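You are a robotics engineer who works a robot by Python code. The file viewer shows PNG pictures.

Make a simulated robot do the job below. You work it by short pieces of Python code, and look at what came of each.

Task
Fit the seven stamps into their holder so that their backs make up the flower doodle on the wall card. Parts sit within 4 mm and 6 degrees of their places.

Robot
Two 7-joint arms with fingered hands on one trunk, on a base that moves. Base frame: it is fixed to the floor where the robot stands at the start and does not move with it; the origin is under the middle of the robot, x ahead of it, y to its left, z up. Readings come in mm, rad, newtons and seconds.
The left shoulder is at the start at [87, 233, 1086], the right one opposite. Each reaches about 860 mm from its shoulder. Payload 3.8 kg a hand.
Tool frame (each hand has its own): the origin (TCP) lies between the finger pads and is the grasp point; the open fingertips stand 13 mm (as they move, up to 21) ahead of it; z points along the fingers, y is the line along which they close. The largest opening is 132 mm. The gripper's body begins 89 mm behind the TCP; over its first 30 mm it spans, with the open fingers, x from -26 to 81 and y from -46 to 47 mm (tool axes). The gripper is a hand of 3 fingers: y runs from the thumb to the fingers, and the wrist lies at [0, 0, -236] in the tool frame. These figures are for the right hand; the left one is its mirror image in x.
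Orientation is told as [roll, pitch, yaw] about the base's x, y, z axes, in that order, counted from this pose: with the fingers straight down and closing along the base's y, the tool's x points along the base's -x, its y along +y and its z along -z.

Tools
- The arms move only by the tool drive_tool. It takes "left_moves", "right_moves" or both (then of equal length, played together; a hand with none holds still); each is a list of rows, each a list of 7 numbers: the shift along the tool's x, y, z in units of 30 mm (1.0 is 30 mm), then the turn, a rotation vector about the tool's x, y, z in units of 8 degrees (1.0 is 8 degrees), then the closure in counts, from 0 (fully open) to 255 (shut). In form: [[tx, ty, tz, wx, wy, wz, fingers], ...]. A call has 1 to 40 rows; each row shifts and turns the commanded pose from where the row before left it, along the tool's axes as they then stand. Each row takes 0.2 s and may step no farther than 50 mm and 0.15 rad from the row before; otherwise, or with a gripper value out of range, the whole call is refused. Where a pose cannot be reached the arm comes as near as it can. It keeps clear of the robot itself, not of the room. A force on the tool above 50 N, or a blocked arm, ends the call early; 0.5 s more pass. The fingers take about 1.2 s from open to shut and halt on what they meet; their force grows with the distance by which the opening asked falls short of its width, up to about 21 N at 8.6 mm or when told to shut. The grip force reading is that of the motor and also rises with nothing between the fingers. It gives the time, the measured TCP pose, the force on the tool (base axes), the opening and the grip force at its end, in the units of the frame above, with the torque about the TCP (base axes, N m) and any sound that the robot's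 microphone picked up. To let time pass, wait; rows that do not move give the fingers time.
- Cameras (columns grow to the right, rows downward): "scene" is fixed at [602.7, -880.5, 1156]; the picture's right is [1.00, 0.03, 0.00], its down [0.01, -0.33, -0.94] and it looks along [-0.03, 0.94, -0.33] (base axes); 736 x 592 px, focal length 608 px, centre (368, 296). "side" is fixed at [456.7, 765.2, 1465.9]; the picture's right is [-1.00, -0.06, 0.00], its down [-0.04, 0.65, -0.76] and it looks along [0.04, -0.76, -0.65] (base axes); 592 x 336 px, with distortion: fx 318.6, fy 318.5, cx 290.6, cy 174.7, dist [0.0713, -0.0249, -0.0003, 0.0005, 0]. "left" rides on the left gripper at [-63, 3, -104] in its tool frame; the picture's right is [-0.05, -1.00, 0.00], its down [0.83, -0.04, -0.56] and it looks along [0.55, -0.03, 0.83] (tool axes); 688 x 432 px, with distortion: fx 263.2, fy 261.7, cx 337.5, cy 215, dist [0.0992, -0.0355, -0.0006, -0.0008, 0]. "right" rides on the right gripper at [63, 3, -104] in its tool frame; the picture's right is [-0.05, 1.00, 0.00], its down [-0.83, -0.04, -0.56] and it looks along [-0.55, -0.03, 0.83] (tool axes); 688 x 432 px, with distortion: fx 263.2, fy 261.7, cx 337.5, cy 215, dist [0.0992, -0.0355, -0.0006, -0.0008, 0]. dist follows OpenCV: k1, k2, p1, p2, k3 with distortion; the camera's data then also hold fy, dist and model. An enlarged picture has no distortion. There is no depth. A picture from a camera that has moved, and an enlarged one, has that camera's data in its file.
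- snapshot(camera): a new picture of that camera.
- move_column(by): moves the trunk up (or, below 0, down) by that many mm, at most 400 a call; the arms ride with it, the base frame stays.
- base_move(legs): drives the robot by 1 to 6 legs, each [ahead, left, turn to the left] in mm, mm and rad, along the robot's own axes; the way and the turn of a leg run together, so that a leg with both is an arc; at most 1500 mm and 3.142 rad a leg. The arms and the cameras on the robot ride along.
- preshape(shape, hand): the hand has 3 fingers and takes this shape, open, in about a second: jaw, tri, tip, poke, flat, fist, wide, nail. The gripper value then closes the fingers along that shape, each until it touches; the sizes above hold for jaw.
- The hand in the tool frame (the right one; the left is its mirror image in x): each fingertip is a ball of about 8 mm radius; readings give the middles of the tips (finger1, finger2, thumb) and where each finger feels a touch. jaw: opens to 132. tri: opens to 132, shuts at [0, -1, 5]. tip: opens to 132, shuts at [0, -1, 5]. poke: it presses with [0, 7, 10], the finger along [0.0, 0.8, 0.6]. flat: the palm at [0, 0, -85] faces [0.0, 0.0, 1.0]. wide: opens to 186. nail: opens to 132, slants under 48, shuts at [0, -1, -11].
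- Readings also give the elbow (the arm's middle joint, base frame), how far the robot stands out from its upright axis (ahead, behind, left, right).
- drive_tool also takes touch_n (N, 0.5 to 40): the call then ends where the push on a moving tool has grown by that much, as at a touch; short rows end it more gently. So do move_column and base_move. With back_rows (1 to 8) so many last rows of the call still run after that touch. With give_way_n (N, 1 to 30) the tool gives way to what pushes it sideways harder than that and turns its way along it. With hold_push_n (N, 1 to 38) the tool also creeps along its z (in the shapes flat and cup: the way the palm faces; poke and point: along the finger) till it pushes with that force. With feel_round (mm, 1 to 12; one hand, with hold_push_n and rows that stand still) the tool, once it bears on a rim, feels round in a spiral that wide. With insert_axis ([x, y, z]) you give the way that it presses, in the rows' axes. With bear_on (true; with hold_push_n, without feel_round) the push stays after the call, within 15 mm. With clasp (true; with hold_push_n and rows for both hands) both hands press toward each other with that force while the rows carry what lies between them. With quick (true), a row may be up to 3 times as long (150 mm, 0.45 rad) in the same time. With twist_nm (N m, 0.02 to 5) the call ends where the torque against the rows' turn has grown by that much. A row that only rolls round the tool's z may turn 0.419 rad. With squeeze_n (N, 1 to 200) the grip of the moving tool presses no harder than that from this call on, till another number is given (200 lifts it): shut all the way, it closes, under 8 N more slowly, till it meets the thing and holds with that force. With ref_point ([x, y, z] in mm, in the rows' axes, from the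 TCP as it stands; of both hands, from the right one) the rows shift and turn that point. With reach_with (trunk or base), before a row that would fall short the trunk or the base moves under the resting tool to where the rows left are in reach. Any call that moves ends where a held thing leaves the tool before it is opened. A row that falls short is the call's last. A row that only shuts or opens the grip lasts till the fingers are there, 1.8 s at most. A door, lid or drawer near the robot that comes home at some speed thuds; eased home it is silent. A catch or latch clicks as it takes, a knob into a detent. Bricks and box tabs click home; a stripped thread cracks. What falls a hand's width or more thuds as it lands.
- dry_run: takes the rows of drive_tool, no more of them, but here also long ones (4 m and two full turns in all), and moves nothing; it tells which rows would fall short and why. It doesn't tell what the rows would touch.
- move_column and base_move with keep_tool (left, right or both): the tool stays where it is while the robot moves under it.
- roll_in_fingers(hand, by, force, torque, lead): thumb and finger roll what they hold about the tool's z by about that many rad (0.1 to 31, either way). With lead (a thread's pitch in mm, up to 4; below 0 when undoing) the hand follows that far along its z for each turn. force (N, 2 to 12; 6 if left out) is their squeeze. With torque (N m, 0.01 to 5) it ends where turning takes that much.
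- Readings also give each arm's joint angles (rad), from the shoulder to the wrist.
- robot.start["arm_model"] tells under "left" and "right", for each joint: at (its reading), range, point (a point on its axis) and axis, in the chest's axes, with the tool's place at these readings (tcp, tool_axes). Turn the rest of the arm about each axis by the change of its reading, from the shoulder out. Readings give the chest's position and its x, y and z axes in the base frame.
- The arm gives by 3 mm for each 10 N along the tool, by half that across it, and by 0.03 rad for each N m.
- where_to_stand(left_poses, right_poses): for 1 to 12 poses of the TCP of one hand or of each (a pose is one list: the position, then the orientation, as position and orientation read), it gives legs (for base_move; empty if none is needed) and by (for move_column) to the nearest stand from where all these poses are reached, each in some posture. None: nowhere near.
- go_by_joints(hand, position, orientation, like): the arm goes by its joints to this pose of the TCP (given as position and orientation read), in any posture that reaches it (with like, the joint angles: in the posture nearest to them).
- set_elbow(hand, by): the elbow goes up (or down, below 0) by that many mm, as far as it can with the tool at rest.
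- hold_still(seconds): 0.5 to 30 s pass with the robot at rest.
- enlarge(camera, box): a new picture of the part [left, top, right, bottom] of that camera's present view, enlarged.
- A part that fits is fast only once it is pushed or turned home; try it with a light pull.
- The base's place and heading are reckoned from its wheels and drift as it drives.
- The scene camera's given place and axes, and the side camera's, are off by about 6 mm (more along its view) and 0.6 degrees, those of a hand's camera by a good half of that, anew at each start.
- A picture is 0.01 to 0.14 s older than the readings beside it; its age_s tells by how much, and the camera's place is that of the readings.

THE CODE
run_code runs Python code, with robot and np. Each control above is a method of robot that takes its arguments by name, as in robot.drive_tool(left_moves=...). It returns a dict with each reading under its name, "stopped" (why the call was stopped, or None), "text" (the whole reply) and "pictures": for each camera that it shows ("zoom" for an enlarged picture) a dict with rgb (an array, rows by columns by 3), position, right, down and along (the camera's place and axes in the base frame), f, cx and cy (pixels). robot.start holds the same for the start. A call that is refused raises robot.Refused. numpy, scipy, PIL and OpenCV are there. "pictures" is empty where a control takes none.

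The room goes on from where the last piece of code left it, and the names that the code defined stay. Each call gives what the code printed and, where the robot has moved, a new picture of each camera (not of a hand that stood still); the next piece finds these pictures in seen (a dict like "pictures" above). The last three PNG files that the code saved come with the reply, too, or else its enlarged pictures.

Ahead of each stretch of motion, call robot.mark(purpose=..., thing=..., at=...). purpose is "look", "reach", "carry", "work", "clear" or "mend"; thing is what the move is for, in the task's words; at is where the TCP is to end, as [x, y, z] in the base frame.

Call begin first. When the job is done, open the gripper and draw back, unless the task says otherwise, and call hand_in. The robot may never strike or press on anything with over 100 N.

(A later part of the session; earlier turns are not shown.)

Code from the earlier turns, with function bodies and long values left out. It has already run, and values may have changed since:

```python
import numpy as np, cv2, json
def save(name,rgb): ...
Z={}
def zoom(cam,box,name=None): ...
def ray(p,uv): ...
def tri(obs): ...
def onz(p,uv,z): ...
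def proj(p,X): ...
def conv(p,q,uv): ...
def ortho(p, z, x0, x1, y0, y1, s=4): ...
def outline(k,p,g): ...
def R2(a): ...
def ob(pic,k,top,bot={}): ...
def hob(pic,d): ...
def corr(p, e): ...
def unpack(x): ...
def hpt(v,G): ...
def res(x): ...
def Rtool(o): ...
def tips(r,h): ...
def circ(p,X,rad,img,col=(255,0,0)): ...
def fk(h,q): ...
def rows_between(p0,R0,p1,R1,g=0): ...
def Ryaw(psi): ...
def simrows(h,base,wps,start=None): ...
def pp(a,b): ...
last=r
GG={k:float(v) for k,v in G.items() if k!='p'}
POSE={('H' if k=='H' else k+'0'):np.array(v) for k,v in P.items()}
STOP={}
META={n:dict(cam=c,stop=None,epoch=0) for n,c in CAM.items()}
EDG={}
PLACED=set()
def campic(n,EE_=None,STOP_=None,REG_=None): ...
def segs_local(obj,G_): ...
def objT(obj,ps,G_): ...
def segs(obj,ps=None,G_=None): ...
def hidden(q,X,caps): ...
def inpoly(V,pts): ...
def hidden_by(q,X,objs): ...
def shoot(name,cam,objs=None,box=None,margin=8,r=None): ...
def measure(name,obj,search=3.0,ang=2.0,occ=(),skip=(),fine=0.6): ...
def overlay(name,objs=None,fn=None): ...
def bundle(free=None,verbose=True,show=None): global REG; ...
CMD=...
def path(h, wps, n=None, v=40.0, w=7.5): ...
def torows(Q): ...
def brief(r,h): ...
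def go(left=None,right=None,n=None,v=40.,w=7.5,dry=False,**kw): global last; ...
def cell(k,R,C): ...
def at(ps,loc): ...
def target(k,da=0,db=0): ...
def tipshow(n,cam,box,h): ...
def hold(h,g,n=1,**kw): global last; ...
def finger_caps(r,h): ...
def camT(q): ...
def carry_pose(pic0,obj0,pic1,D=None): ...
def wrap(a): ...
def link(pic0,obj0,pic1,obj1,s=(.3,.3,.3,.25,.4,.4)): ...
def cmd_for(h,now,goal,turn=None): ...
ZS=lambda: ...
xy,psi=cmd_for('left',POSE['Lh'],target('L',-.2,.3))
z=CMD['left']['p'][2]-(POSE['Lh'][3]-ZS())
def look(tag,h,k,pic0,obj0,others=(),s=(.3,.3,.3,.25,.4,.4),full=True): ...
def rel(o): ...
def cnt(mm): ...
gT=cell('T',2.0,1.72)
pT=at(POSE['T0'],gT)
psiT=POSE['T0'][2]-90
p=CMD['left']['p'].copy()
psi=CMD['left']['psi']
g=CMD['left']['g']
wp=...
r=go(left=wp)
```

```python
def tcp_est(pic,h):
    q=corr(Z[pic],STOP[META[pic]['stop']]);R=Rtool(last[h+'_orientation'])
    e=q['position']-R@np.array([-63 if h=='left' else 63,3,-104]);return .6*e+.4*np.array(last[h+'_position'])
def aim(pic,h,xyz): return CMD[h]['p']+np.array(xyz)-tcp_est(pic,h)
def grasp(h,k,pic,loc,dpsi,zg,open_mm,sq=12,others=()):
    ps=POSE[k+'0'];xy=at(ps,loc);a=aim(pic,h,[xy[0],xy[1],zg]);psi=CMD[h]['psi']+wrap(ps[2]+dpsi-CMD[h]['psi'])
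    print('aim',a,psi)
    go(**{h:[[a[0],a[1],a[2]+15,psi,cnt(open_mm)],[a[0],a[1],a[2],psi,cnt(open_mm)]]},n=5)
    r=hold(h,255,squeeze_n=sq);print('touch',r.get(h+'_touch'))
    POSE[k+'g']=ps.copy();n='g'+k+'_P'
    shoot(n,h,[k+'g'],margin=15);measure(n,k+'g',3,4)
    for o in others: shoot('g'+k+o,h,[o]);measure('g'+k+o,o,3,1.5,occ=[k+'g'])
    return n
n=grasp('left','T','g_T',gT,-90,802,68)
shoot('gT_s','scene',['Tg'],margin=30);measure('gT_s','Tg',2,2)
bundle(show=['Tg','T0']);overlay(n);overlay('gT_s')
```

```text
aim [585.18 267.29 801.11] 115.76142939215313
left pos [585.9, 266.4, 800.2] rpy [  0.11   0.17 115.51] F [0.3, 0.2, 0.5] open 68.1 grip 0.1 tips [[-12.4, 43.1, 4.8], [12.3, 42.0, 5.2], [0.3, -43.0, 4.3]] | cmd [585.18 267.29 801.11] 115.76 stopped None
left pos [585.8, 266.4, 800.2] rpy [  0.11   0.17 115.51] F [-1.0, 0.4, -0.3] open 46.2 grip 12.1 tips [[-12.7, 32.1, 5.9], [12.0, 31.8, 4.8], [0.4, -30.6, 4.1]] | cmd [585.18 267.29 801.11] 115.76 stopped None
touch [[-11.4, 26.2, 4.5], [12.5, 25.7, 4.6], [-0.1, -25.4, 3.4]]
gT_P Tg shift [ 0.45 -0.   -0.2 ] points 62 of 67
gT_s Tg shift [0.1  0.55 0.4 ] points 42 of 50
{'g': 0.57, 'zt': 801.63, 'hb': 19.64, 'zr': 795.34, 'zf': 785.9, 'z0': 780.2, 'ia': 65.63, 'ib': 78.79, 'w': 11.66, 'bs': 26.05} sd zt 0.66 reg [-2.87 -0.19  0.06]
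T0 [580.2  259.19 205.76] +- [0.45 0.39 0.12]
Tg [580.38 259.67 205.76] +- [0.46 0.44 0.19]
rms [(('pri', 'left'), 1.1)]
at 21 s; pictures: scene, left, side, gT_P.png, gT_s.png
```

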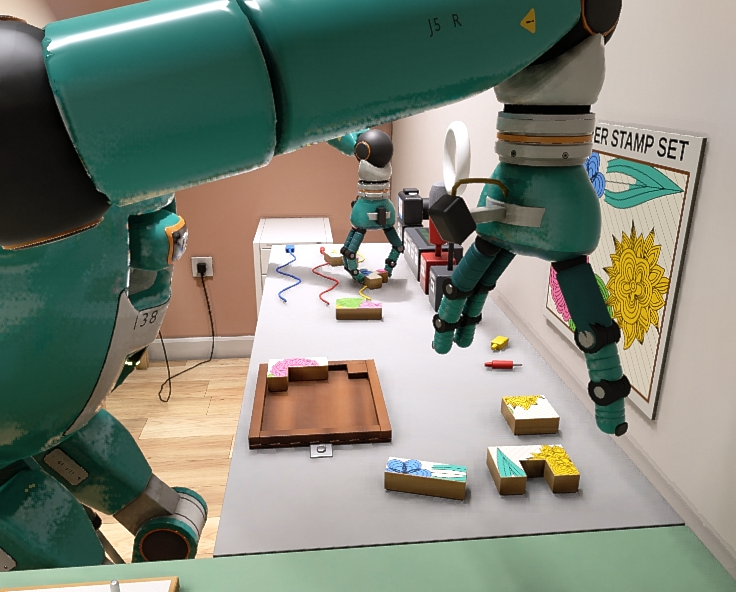

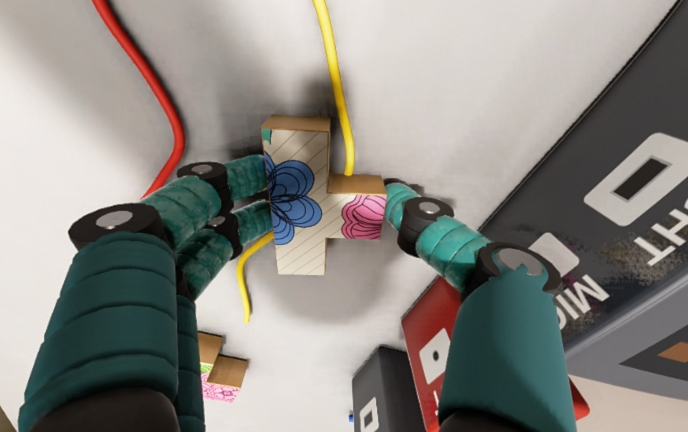

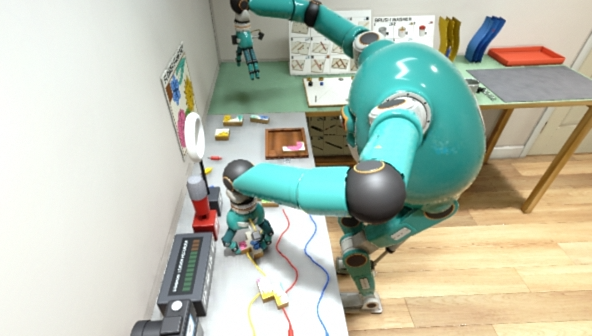

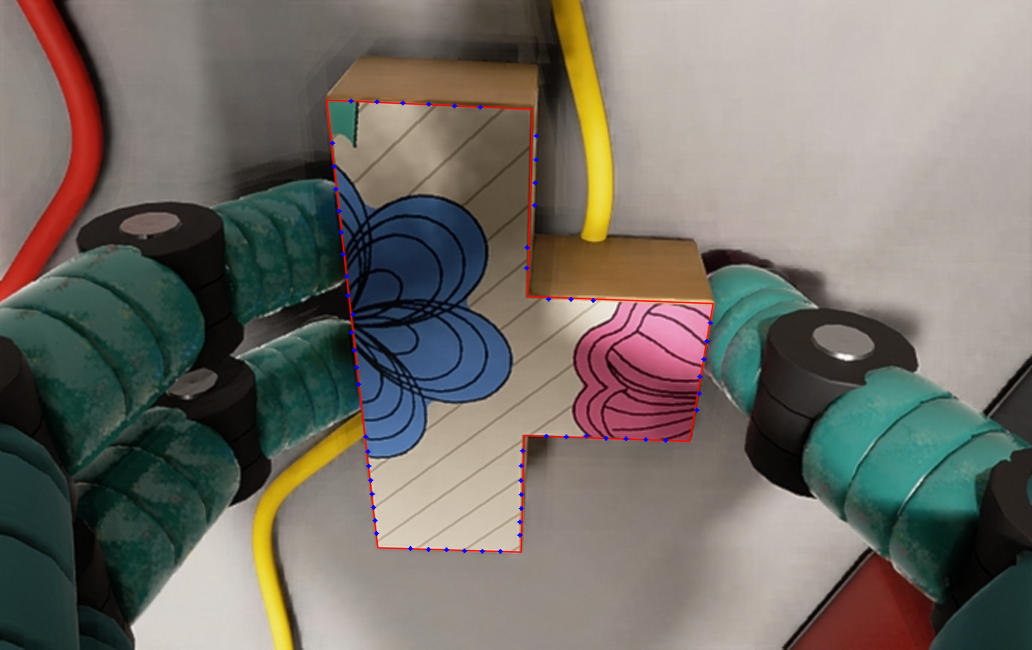

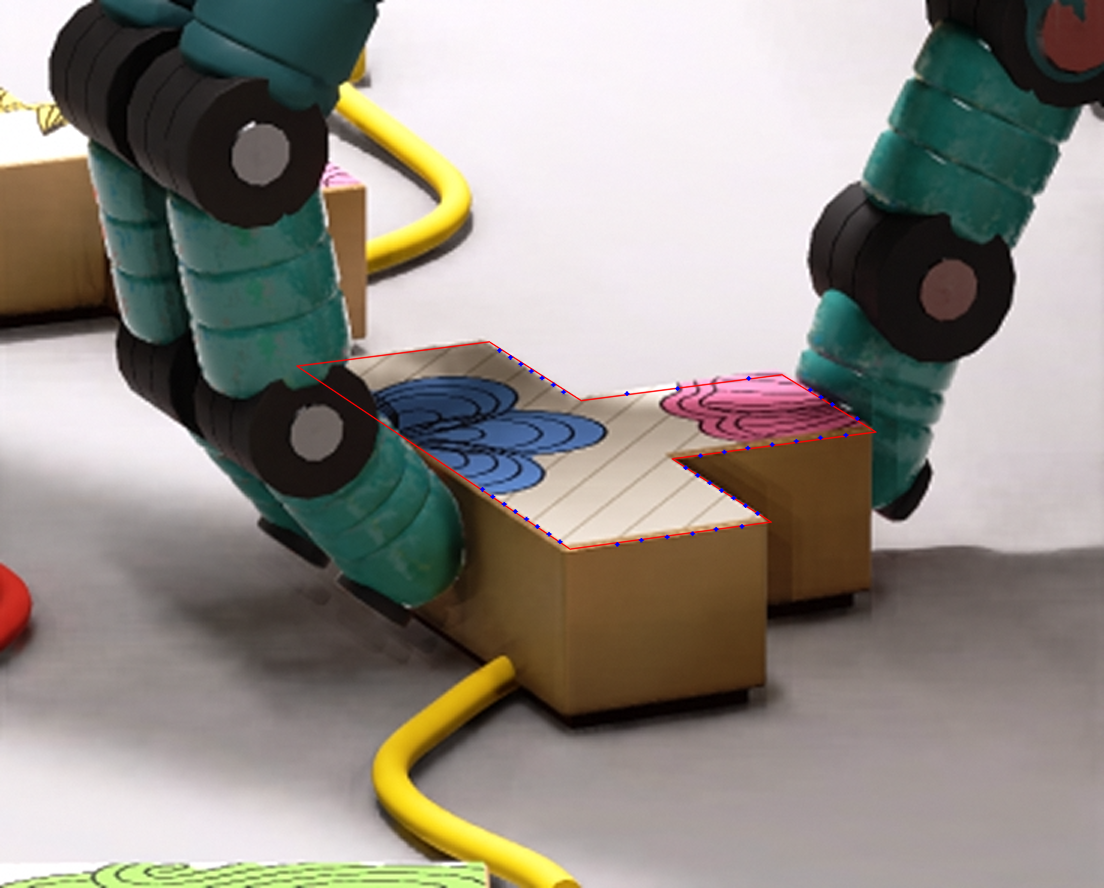

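```python
xy,psi=cmd_for('left',POSE['Tg'],target('T',1.5,-2.5),turn=-199);print(xy,psi)
robot.mark(purpose="carry",thing="blue T-shaped stamp",at=[float(xy[0]),float(xy[1]),807])
p=CMD['left']['p'].copy()
r=go(left=[[p[0],p[1],838,CMD['left']['psi'],255]],n=4)
shoot('hT_s','scene',box=[310,215,420,325]);save('hT_s.png',Z['hT_s']['rgb'])
ps0=CMD['left']['psi']
wp=[[p[0]-8,p[1]-35,862,ps0-15,255],[xy[0],xy[1]+25,862,psi+8,255],[xy[0],xy[1],833,psi,255]]
go(left=wp,dry=True)
```

```text
[ 534.08 -187.99] -83.01633598115106
left pos [585.2, 268.1, 838.2] rpy [  0.11   0.17 115.51] F [-0.4, 0.1, -0.5] open 46.3 grip 11.7 tips [[-12.7, 32.1, 5.9], [12.3, 32.1, 5.8], [0.4, -30.6, 4.1]] | cmd [585.18 267.29 838.  ] 115.76 stopped None
29 every row is in reach
left fingertips at the last pose, as now bent (base frame): [[568.0, -196.0, 827.0], [565.0, -173.0, 826.0], [504.0, -192.0, 828.0]]
at 22 s; pictures: scene, left, side, hT_s.png
```

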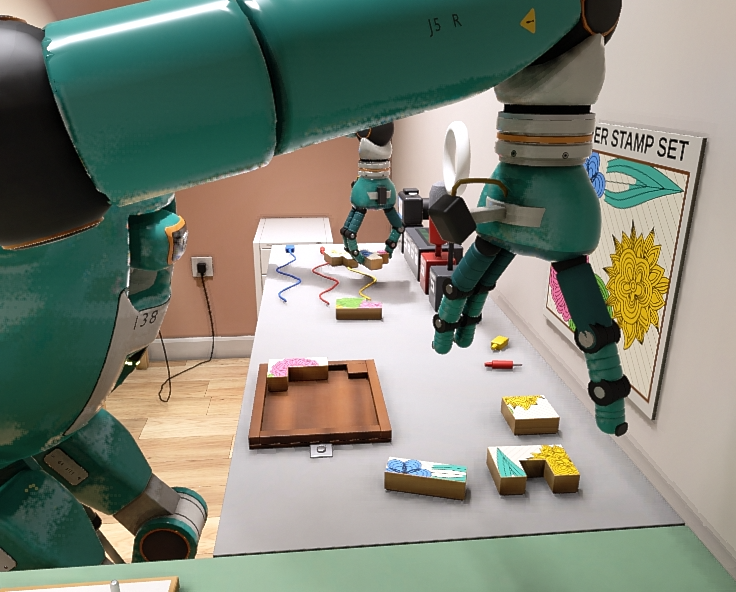

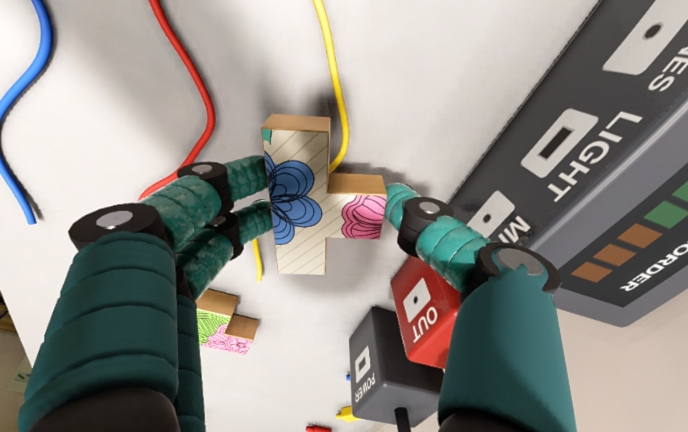

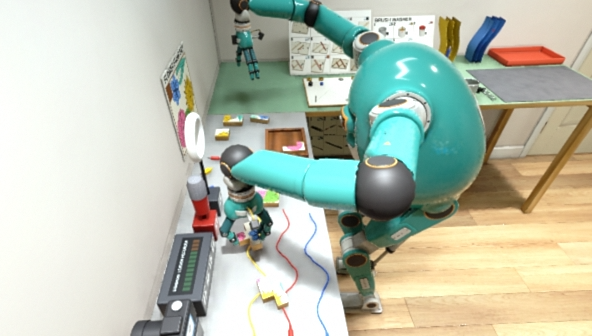

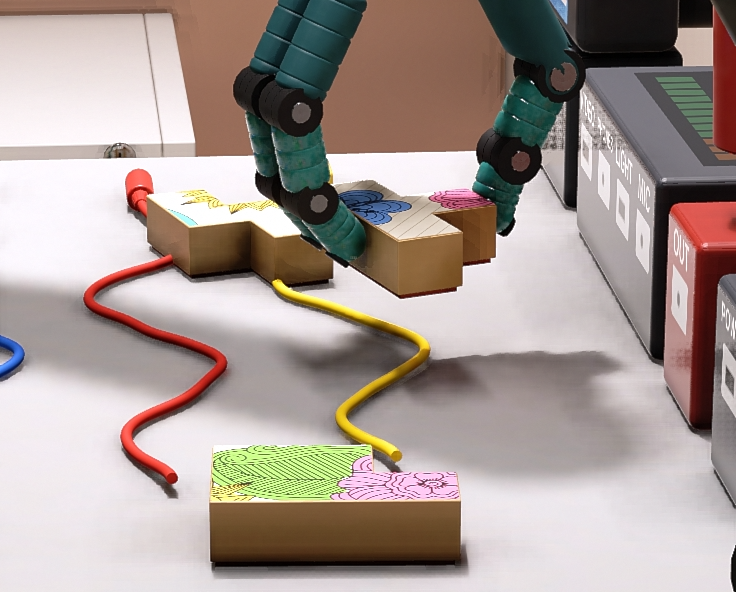

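```python
r=go(left=wp)
o,pic=look('h','left','T','gT_P','Tg',others=['L1'])
```

```text
left pos [535.7, -188.1, 833.3] rpy [ -0.06  -0.11 -83.19] F [-0.5, -0.7, -1.4] open 45.1 grip 12.1 tips [[-11.2, 30.9, 4.6], [12.3, 30.5, 5.3], [-0.5, -32.3, 4.6]] | cmd [ 534.08 -187.99  833.  ] -83.02 stopped None
hT_H H shift [-1.15 -1.15 -0.  ] points 97 of 131
hT_P H shift [-1.3  -1.15 -0.  ] points 63 of 85
hT_P Th shift [-0.8 -0.5  0.4] points 68 of 70
hT_S Th shift [ 0.4 -0.2  0.1] points 62 of 70
hT_S H shift [ 0.05 -0.1   0.  ] points 307 of 311
hT_H L1 shift [-1.35 -1.35  0.4 ] points 32 of 32
hT_P L1 shift [-1.5 -1.2  0.4] points 31 of 32
{'g': 0.57, 'zt': 801.64, 'hb': 19.64, 'zr': 795.35, 'zf': 785.97, 'z0': 780.16, 'ia': 65.63, 'ib': 78.78, 'w': 11.66, 'bs': 26.04} sd zt 0.66 reg [-2.65 -0.08  0.05]
H [ 524.12 -221.18    6.92] +- [0.39 0.32 0.08]
L1 [ 485.84 -167.69    7.53] +- [0.35 0.34 0.15]
Th [ 539.97 -182.58    7.    834.75    0.02   -0.03] +- [0.36 0.35 0.14 0.68 0.17 0.27]
rms [(('pri', 'left'), 1.2), (('pri', 'Th'), 1.1)]
Th off its place: up 0.88 left -2.60 turn 0.08 height 27.30 tilt 0.02 -0.03
L1 off its place: up 0.94 left -0.80 turn 0.61
at 28 s; pictures: scene, left, side, hT_P.png, hT_S.png
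```

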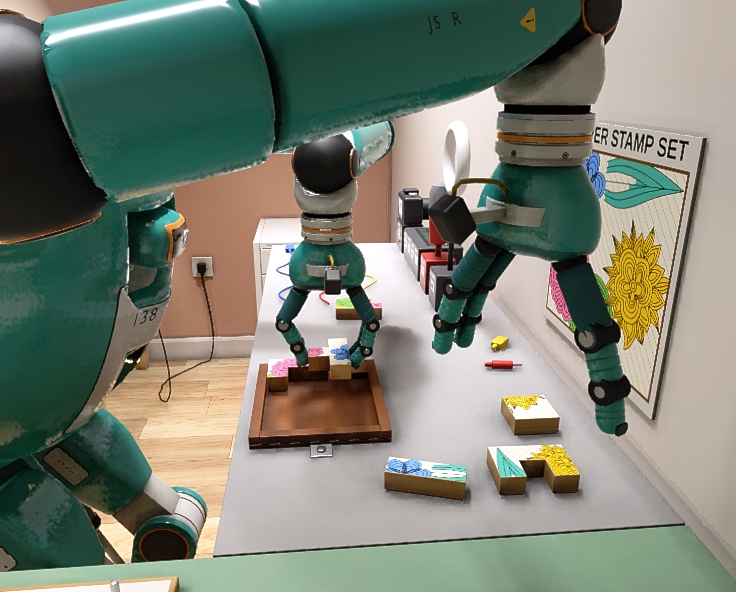

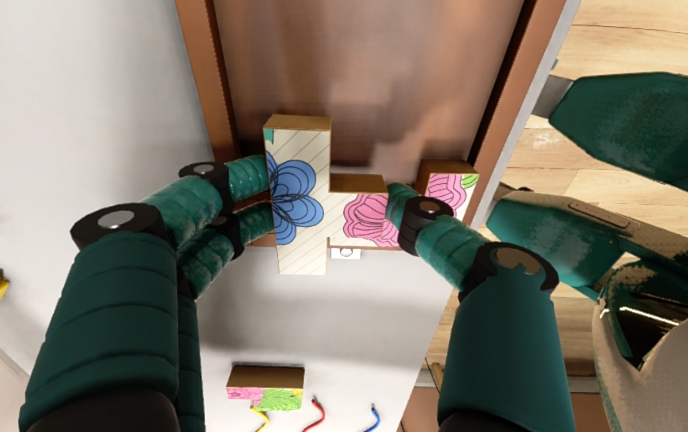

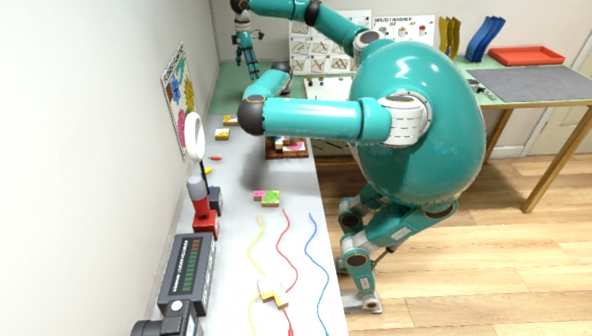

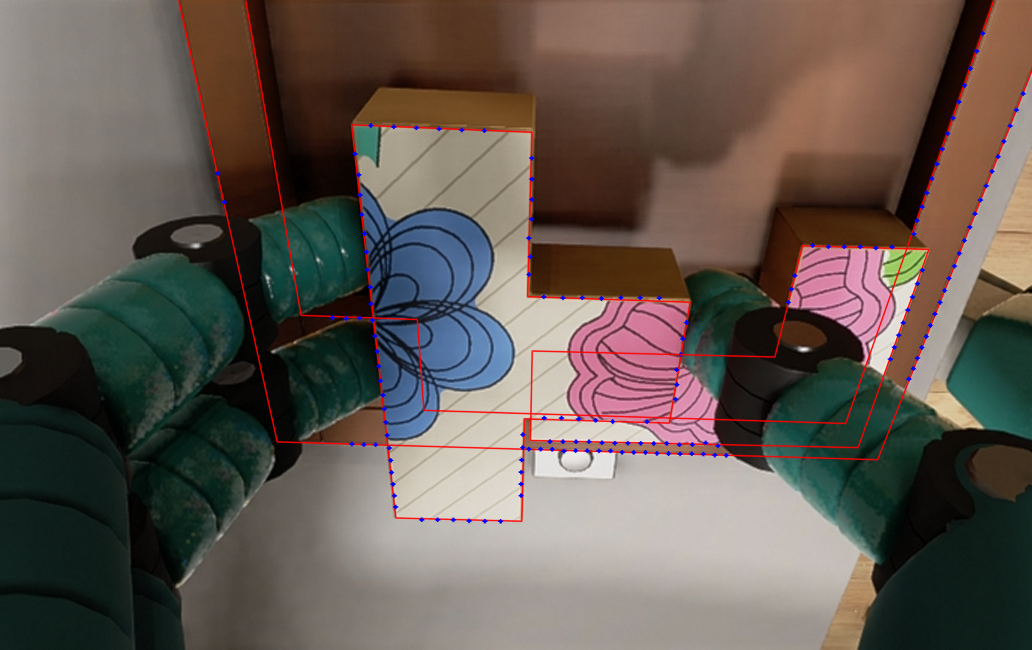

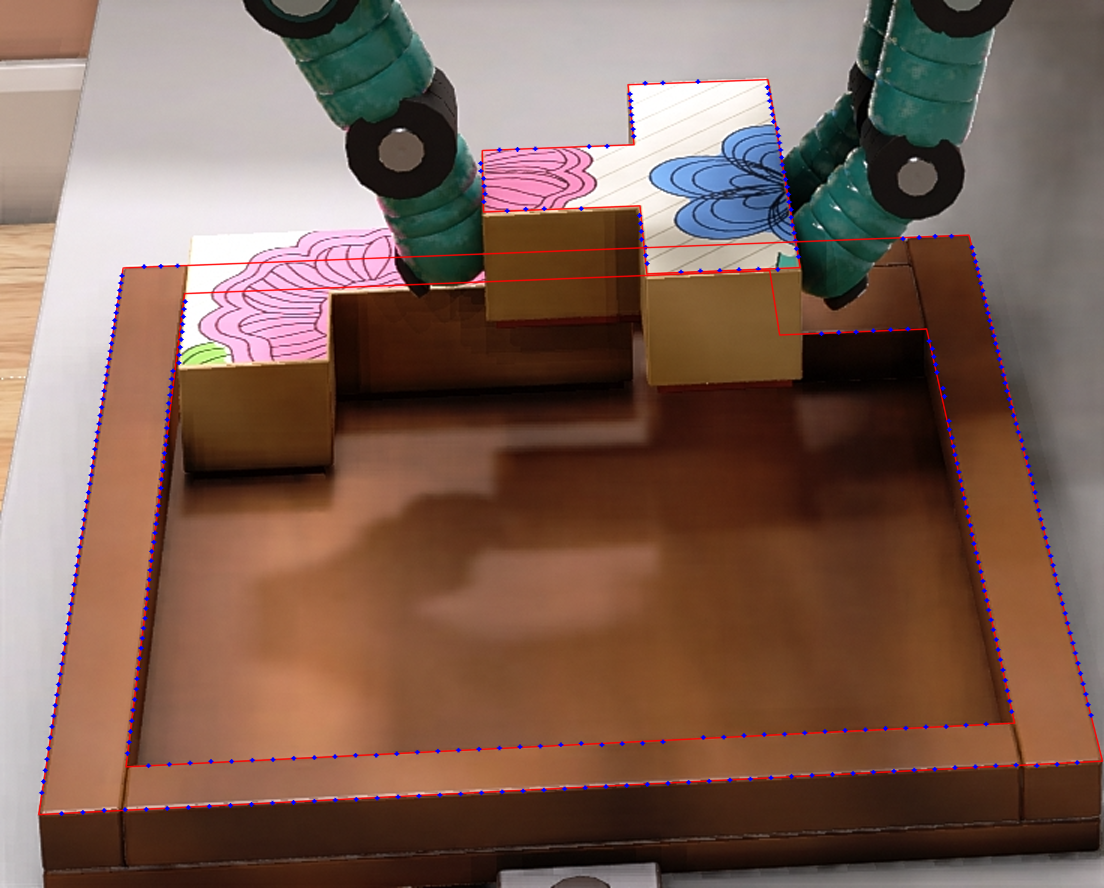

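```python
SL=(1,1,.8,.35,.6,.6)
link('gT_P','Tg','hT_H','Th',SL);measure('hT_P','Th',1.5,1);bundle(show=['Th']);rel('Th');rel('L1')
def wps_for(h,o,pts,g=255):
    out=[]
    for q in pts:
        da,db,ht=q[:3];t=target(o[0],da,db)
        if len(q)>3: t[2]+=q[3]
        xy,psi=cmd_for(h,POSE[o],t);out.append([xy[0],xy[1],CMD[h]['p'][2]-(POSE[o][3]-ZS())+ht,psi,g])
    return out
def steps(h,wps,**kw):
    # one row to each point
    global last
    c=CMD[h];Q=np.array([np.r_[c['p'],c['psi'],c['g']]]+[list(a) for a in wps],float)
    r=robot.drive_tool(**{h+'_moves':torows(Q)},**kw);last=r
    CMD[h]=dict(p=Q[-1,:3].copy(),psi=Q[-1,3],g=Q[-1,4])
    if r['stopped']:
        CMD[h]['p']=np.array(r[h+'_position'])
    brief(r,h);print('mean',r.get(h+'_mean force'),'touch',r.get(h+'_touch'));return r
w=wps_for('left','Th',[(1.4,-2.2,23),(1.4,-2,18),(1.2,-1.5,13.5),(0,0,12.5),(-1.5,1.3,12.5),(-1.5,1.3,12.5),(0.1,0.1,12),(0.1,0.1,8),(0.1,0.1,4),(0.1,0.1,1.5),(0.1,0.1,-0.3)])
r=steps('left',w,touch_n=4)
o,pic=look('i','left','T','hT_P','Th',others=[],s=SL)
```

```text
hT_P Th shift [-0.75 -0.45  0.2 ] points 68 of 70
{'g': 0.57, 'zt': 801.64, 'hb': 19.64, 'zr': 795.35, 'zf': 785.97, 'z0': 780.16, 'ia': 65.63, 'ib': 78.78, 'w': 11.66, 'bs': 26.04} sd zt 0.66 reg [-2.65 -0.09  0.05]
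Th [ 539.95 -182.66    7.02  834.79    0.04   -0.12] +- [0.36 0.36 0.14 0.68 0.17 0.3 ]
rms [(('pri', 'left'), 1.2)]
Th off its place: up 0.87 left -2.67 turn 0.10 height 27.36 tilt 0.04 -0.12
L1 off its place: up 0.95 left -0.79 turn 0.61 
left pos [532.7, -185.3, 804.7] rpy [  0.    -0.23 -83.08] F [-0.4, -1.0, 1.7] open 44.8 grip 12.0 tips [[-11.2, 30.9, 4.6], [12.3, 30.5, 5.3], [-0.5, -32.3, 4.6]] | cmd [ 532.97 -185.33  805.34] -83.12 stopped None
mean None touch [[-11.1, 25.1, 4.7], [12.0, 25.2, 5.2], [-0.4, -26.6, 5.2]]
iT_H H shift [ 0.65  1.25 -0.2 ] points 117 of 139
iT_P H shift [ 0.65  1.25 -0.2 ] points 60 of 83
iT_P Ti shift [ 0.1  0.1 -0. ] points 70 of 70
iT_S Ti shift [-0.35 -0.65  0.1 ] points 63 of 70
iT_S H shift [-0.1 -0.1  0. ] points 305 of 336
{'g': 0.58, 'zt': 801.64, 'hb': 19.64, 'zr': 795.35, 'zf': 785.96, 'z0': 780.15, 'ia': 65.63, 'ib': 78.78, 'w': 11.65, 'bs': 26.04} sd zt 0.66 reg [-2.75 -0.08  0.05]
H [ 524.31 -221.04    6.95] +- [0.35 0.29 0.07]
Ti [ 538.16 -179.97    7.21  807.71   -0.08   -0.42] +- [0.32 0.34 0.14 0.68 0.17 0.32]
rms [(('pri', 'left'), 1.2)]
Ti off its place: up -0.78 left 0.10 turn 0.27 height 0.26 tilt -0.08 -0.42
at 31 s; pictures: scene, left, side, iT_P.png, iT_S.png
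```

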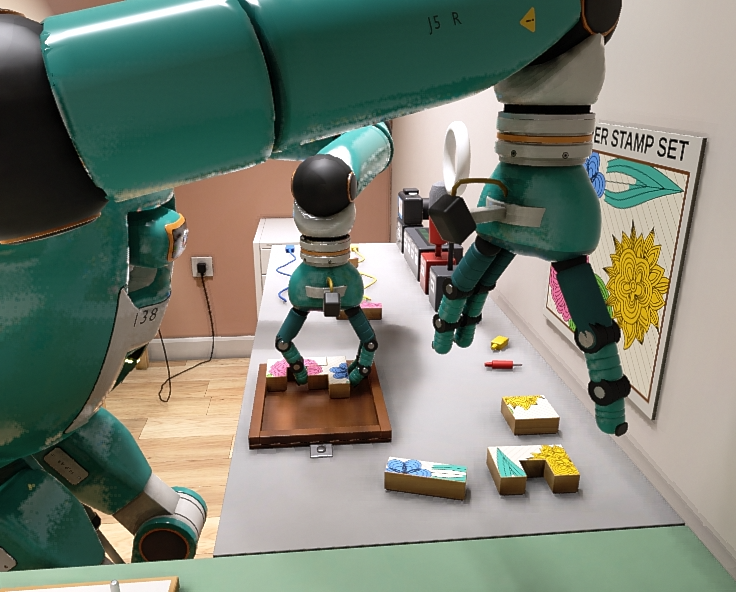

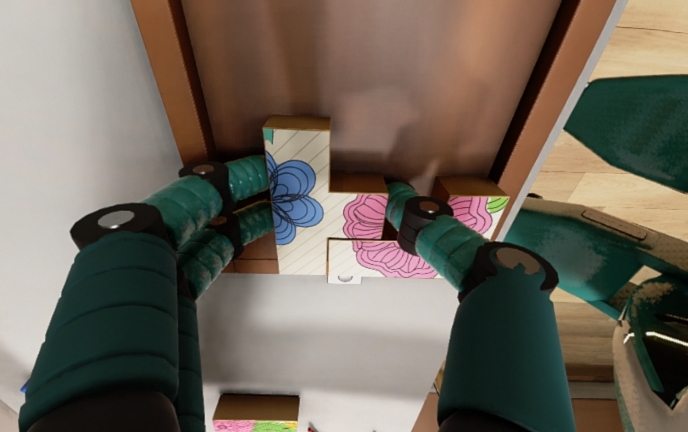

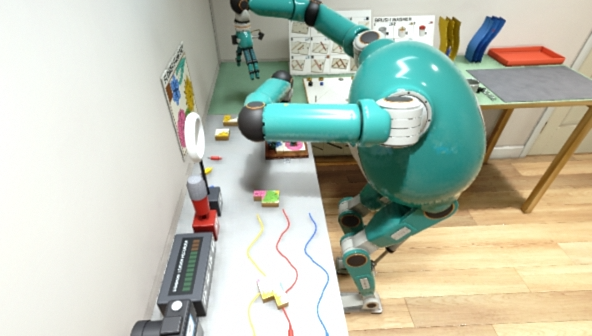

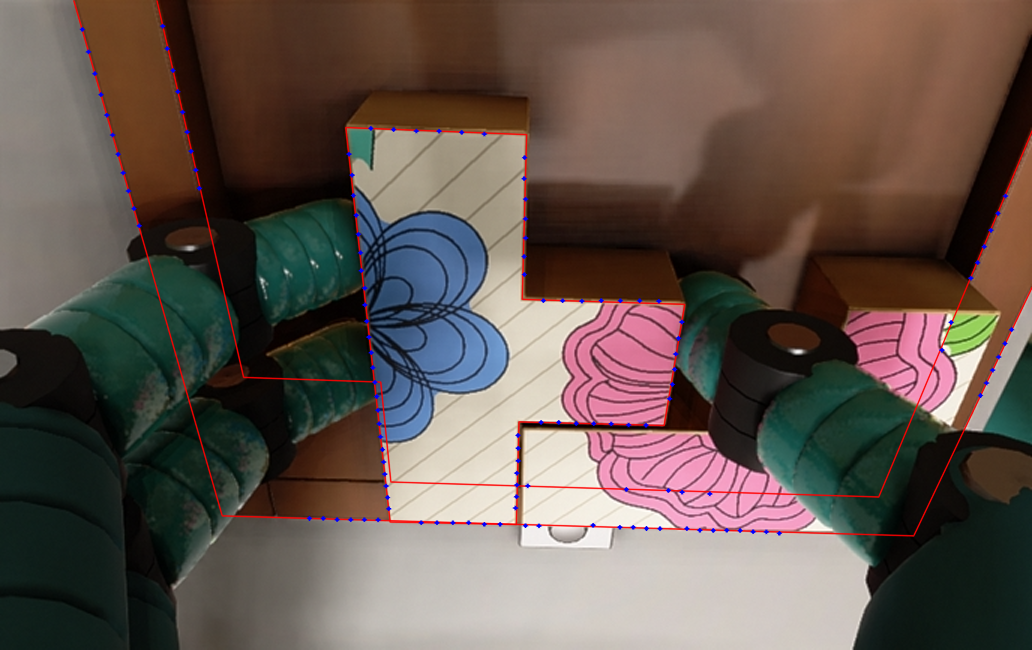

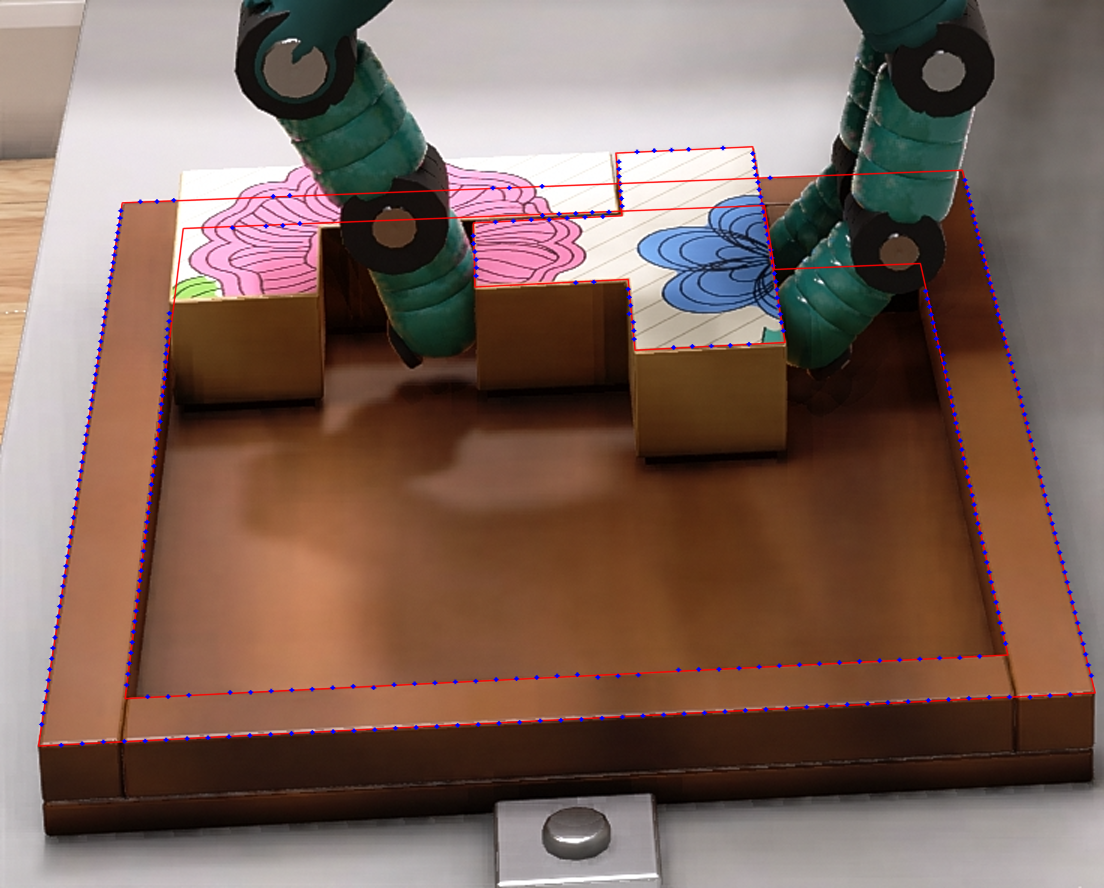

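```python
def placed(name,ps): POSE[name]=np.array(ps[:3],float).copy();PLACED.add(name)
placed('L2',target('L',-.5,.2))
for n in('iT_H','iT_P','iT_S'): measure(n,'H',1,.5,occ=['Ti','L2'])
for n in('iT_P','iT_S'): measure(n,'L2',1.2,1,fine=.45)
measure('iT_P','Ti',.6,.5,fine=.45)
bundle(show=['H']);rel('Ti');rel('L2');overlay('iT_P')
```

```text
iT_H H shift [ 0.05  0.2  -0.1 ] points 110 of 116
iT_P H shift [ 0.05  0.05 -0.1 ] points 54 of 61
iT_S H shift [ 0.05 -0.1   0.1 ] points 290 of 294
iT_P L2 shift [-0.15 -0.3   1.  ] points 38 of 45
iT_S L2 shift [-0.   -0.15  1.  ] points 47 of 54
iT_P Ti shift [ 0.   0.  -0.1] points 68 of 70
{'g': 0.58, 'zt': 801.64, 'hb': 19.64, 'zr': 795.34, 'zf': 786.02, 'z0': 780.11, 'ia': 65.63, 'ib': 78.79, 'w': 11.66, 'bs': 26.06} sd zt 0.66 reg [-2.74 -0.03  0.05]
H [ 524.28 -221.04    6.94] +- [0.35 0.29 0.07]
rms [(('pri', 'left'), 1.2)]
Ti off its place: up -0.76 left 0.22 turn 0.25 height 0.11 tilt -0.09 -0.35
L2 off its place: up -0.54 left -0.21 turn 0.97
at 31 s; pictures: iT_P.png
```

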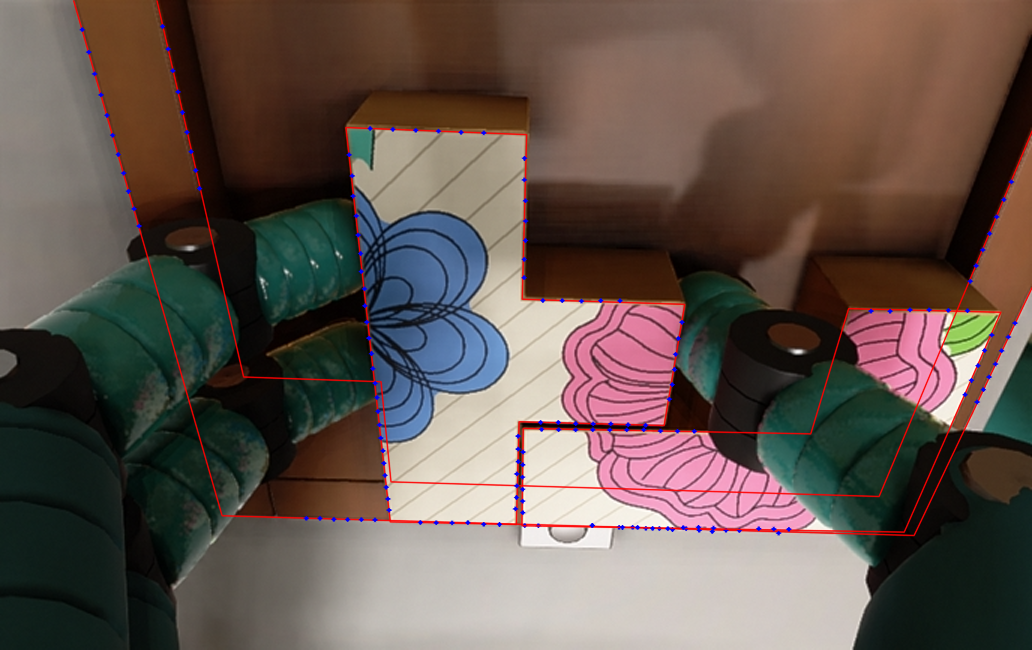

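```python
def hidden_by(q,X,objs):
    o=q['position'];m=np.zeros(len(X),bool)
    for ob_ in objs:
        V=segs(ob_)[:,0];zt=V[:,2].mean();V2=V[:,:2].astype(np.float32)
        for z in np.linspace(zt,zt-21,8):
            ok=(X[:,2]<z-1)&~m
            if not ok.any(): continue
            t=(z-o[2])/(X[:,2]-o[2]);Y=(o+(X-o)*t[:,None])[:,:2];mg=-1.5 if z==zt else 0
            for i in np.where(ok)[0]:
                if cv2.pointPolygonTest(V2,(float(Y[i,0]),float(Y[i,1])),True)>mg: m[i]=True
    return m
w=wps_for('left','Ti',[(0.25,0.3,0.1,.1)])
r=steps('left',w+w)
robot.mark(purpose="clear",thing="blue T-shaped stamp",at=[float(w[0][0]),float(w[0][1]),850])
r=hold('left',cnt(56))
gP=cell('P',4.0,3.0);pP=at(POSE['P0'],gP);psiP=POSE['P0'][2]+90;print(pP,psiP)
p=CMD['left']['p'].copy();psi=CMD['left']['psi'];g=CMD['left']['g']
r=go(left=[[p[0],p[1],835,psi,g]],n=4)
robot.mark(purpose="reach",thing="green and pink stamp",at=[float(pP[0]),float(pP[1]),842])
r=go(left=[[p[0],p[1]+30,858,psi+10,g],[pP[0],pP[1]-15,860,psiP-4,cnt(74)],[pP[0],pP[1],842,psiP,cnt(74)]])
shoot('j_P','left',['P0'],margin=18);measure('j_P','P0',4)
placed('T1',target('T',0,.2));shoot('j_s','scene',['H'],margin=12)
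measure('j_s','T1',1.5,1.5,fine=.5);measure('j_s','L2',1,1,fine=.5);measure('j_s','H',1,.4,occ=['T1','L2'])
bundle(show=['P0']);rel('T1');rel('L2');overlay('j_P');overlay('j_s')
```

```text
left pos [533.1, -185.3, 804.5] rpy [ -0.17  -0.23 -83.19] F [-0.9, 0.0, 1.8] open 44.8 grip 11.9 tips [[-11.2, 30.9, 4.6], [12.3, 30.5, 5.3], [-0.5, -32.3, 4.6]] | cmd [ 533.95 -185.11  805.33] -83.27 stopped None
mean None touch [[-12.2, 25.4, 5.1], [11.7, 25.7, 4.9], [0.2, -26.2, 5.4]]
left pos [534.5, -185.4, 804.1] rpy [ -0.06  -0.11 -83.08] F [0.2, 0.3, -0.4] open 56.3 grip 0.0 tips [[-11.7, 36.9, 5.6], [12.3, 36.1, 4.8], [0.0, -37.8, 5.2]] | cmd [ 533.95 -185.11  805.33] -83.27 stopped None
[549.26  84.59] 2.872254071251845
left pos [534.2, -185.7, 834.4] rpy [ -0.06  -0.23 -83.19] F [0.0, 0.5, 0.4] open 56.7 grip 0.1 tips [[-11.7, 36.9, 5.6], [12.3, 36.1, 4.8], [-0.1, -36.9, 3.9]] | cmd [ 533.95 -185.11  835.  ] -83.27 stopped None
left pos [547.9, 84.4, 841.2] rpy [ 0.17 -0.11  2.75] F [0.9, 0.2, 0.4] open 72.9 grip 0.1 tips [[-11.7, 45.0, 5.5], [11.3, 44.6, 5.5], [0.3, -45.7, 4.3]] | cmd [549.26  84.59 842.  ] 2.87 stopped None
j_P P0 shift [ 1.55 -0.1   0.2 ] points 73 of 74
j_s T1 shift [ 0.15 -0.3   0.3 ] points 61 of 70
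j_s L2 shift [ 0.05 -0.1   0.2 ] points 57 of 73
j_s H shift [0.05 0.05 0.  ] points 301 of 310
{'g': 0.57, 'zt': 801.64, 'hb': 19.64, 'zr': 795.36, 'zf': 786.05, 'z0': 780.12, 'ia': 65.64, 'ib': 78.78, 'w': 11.66, 'bs': 26.07} sd zt 0.66 reg [-2.56  0.07  0.05]
P0 [557.32  82.35 -87.12] +- [0.27 0.27 0.12]
rms [(('pri', 'left'), 1.2)]
T1 off its place: up 0.08 left -0.24 turn 0.22 
L2 off its place: up -0.53 left -0.24 turn 1.05
at 37 s; pictures: scene, left, side, j_P.png, j_s.png
```

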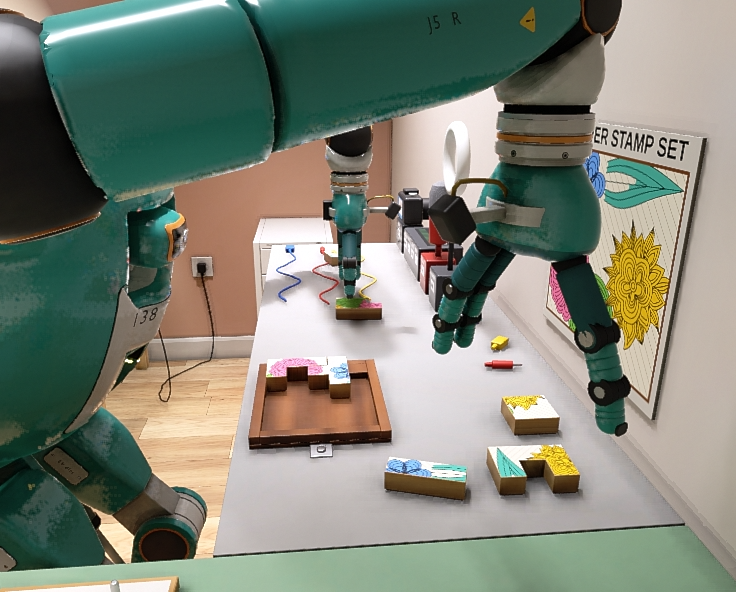

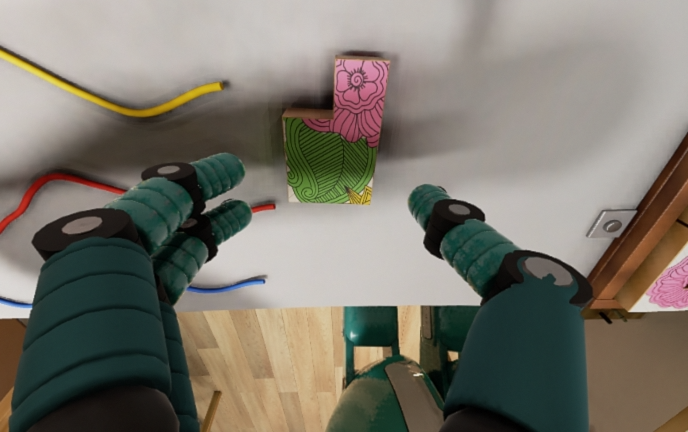

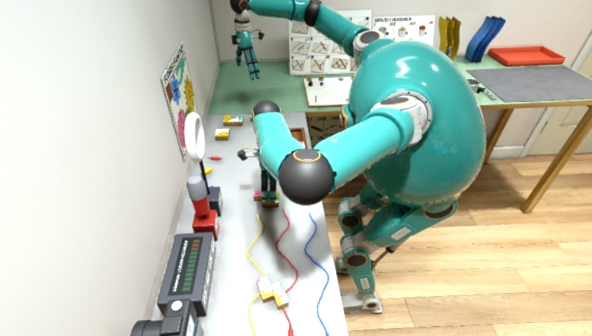

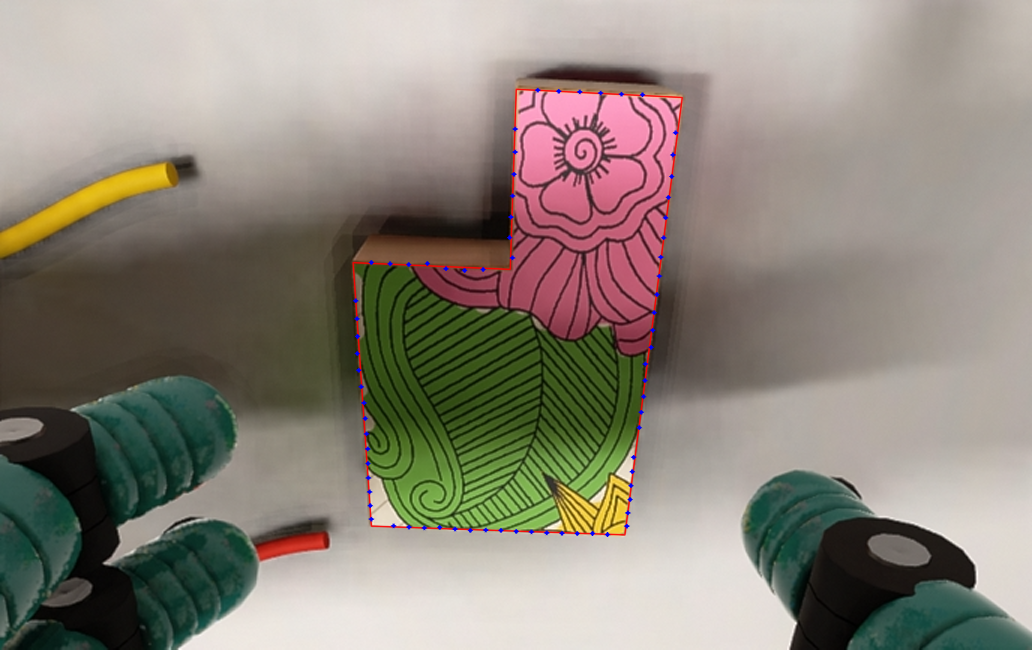

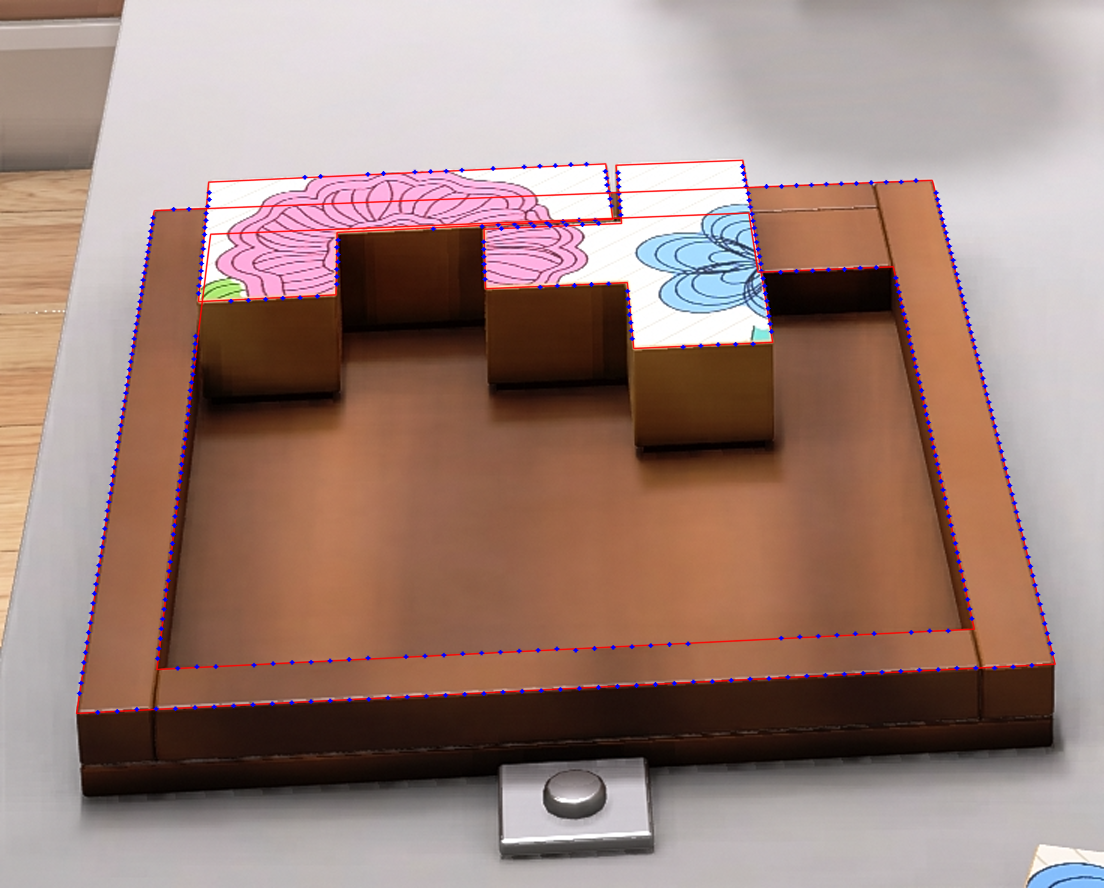

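```python
n=grasp('left','P','j_P',gP,90,802.6,68)
shoot('gP_s','scene',['Pg'],margin=30);measure('gP_s','Pg',2,2)
bundle(show=['Pg','P0']);overlay(n);overlay('gP_s')
```

```text
aim [551.14  83.91 803.56] 2.8835578540947466
left pos [550.8, 83.4, 802.7] rpy [0.11 0.   2.86] F [-0.1, 1.3, -0.5] open 68.0 grip 0.1 tips [[-11.7, 42.0, 4.7], [11.7, 41.9, 5.8], [0.6, -44.1, 4.1]] | cmd [551.14  83.91 803.56] 2.88 stopped None
left pos [550.8, 83.5, 803.0] rpy [0.11 0.   2.86] F [0.5, -0.4, 0.0] open 46.7 grip 12.5 tips [[-12.0, 31.0, 5.1], [11.5, 31.2, 4.9], [-0.3, -32.6, 3.3]] | cmd [551.14  83.91 803.56] 2.88 stopped None
touch [[-12.0, 26.4, 4.4], [11.1, 25.2, 4.7], [0.4, -25.1, 3.9]]
gP_P Pg shift [ 1.95 -1.65  0.4 ] points 64 of 69
gP_s Pg shift [ 0.4  -1.85  0.4 ] points 46 of 58
{'g': 0.58, 'zt': 801.65, 'hb': 19.64, 'zr': 795.37, 'zf': 786.06, 'z0': 780.13, 'ia': 65.63, 'ib': 78.77, 'w': 11.65, 'bs': 26.06} sd zt 0.66 reg [-2.42  0.28  0.02]
P0 [557.47  82.33 -87.15] +- [0.27 0.27 0.12]
Pg [557.79  80.38 -86.63] +- [0.27 0.34 0.18]
rms [(('pri', 'left'), 1.3)]
at 40 s; pictures: scene, left, side, gP_P.png, gP_s.png
```

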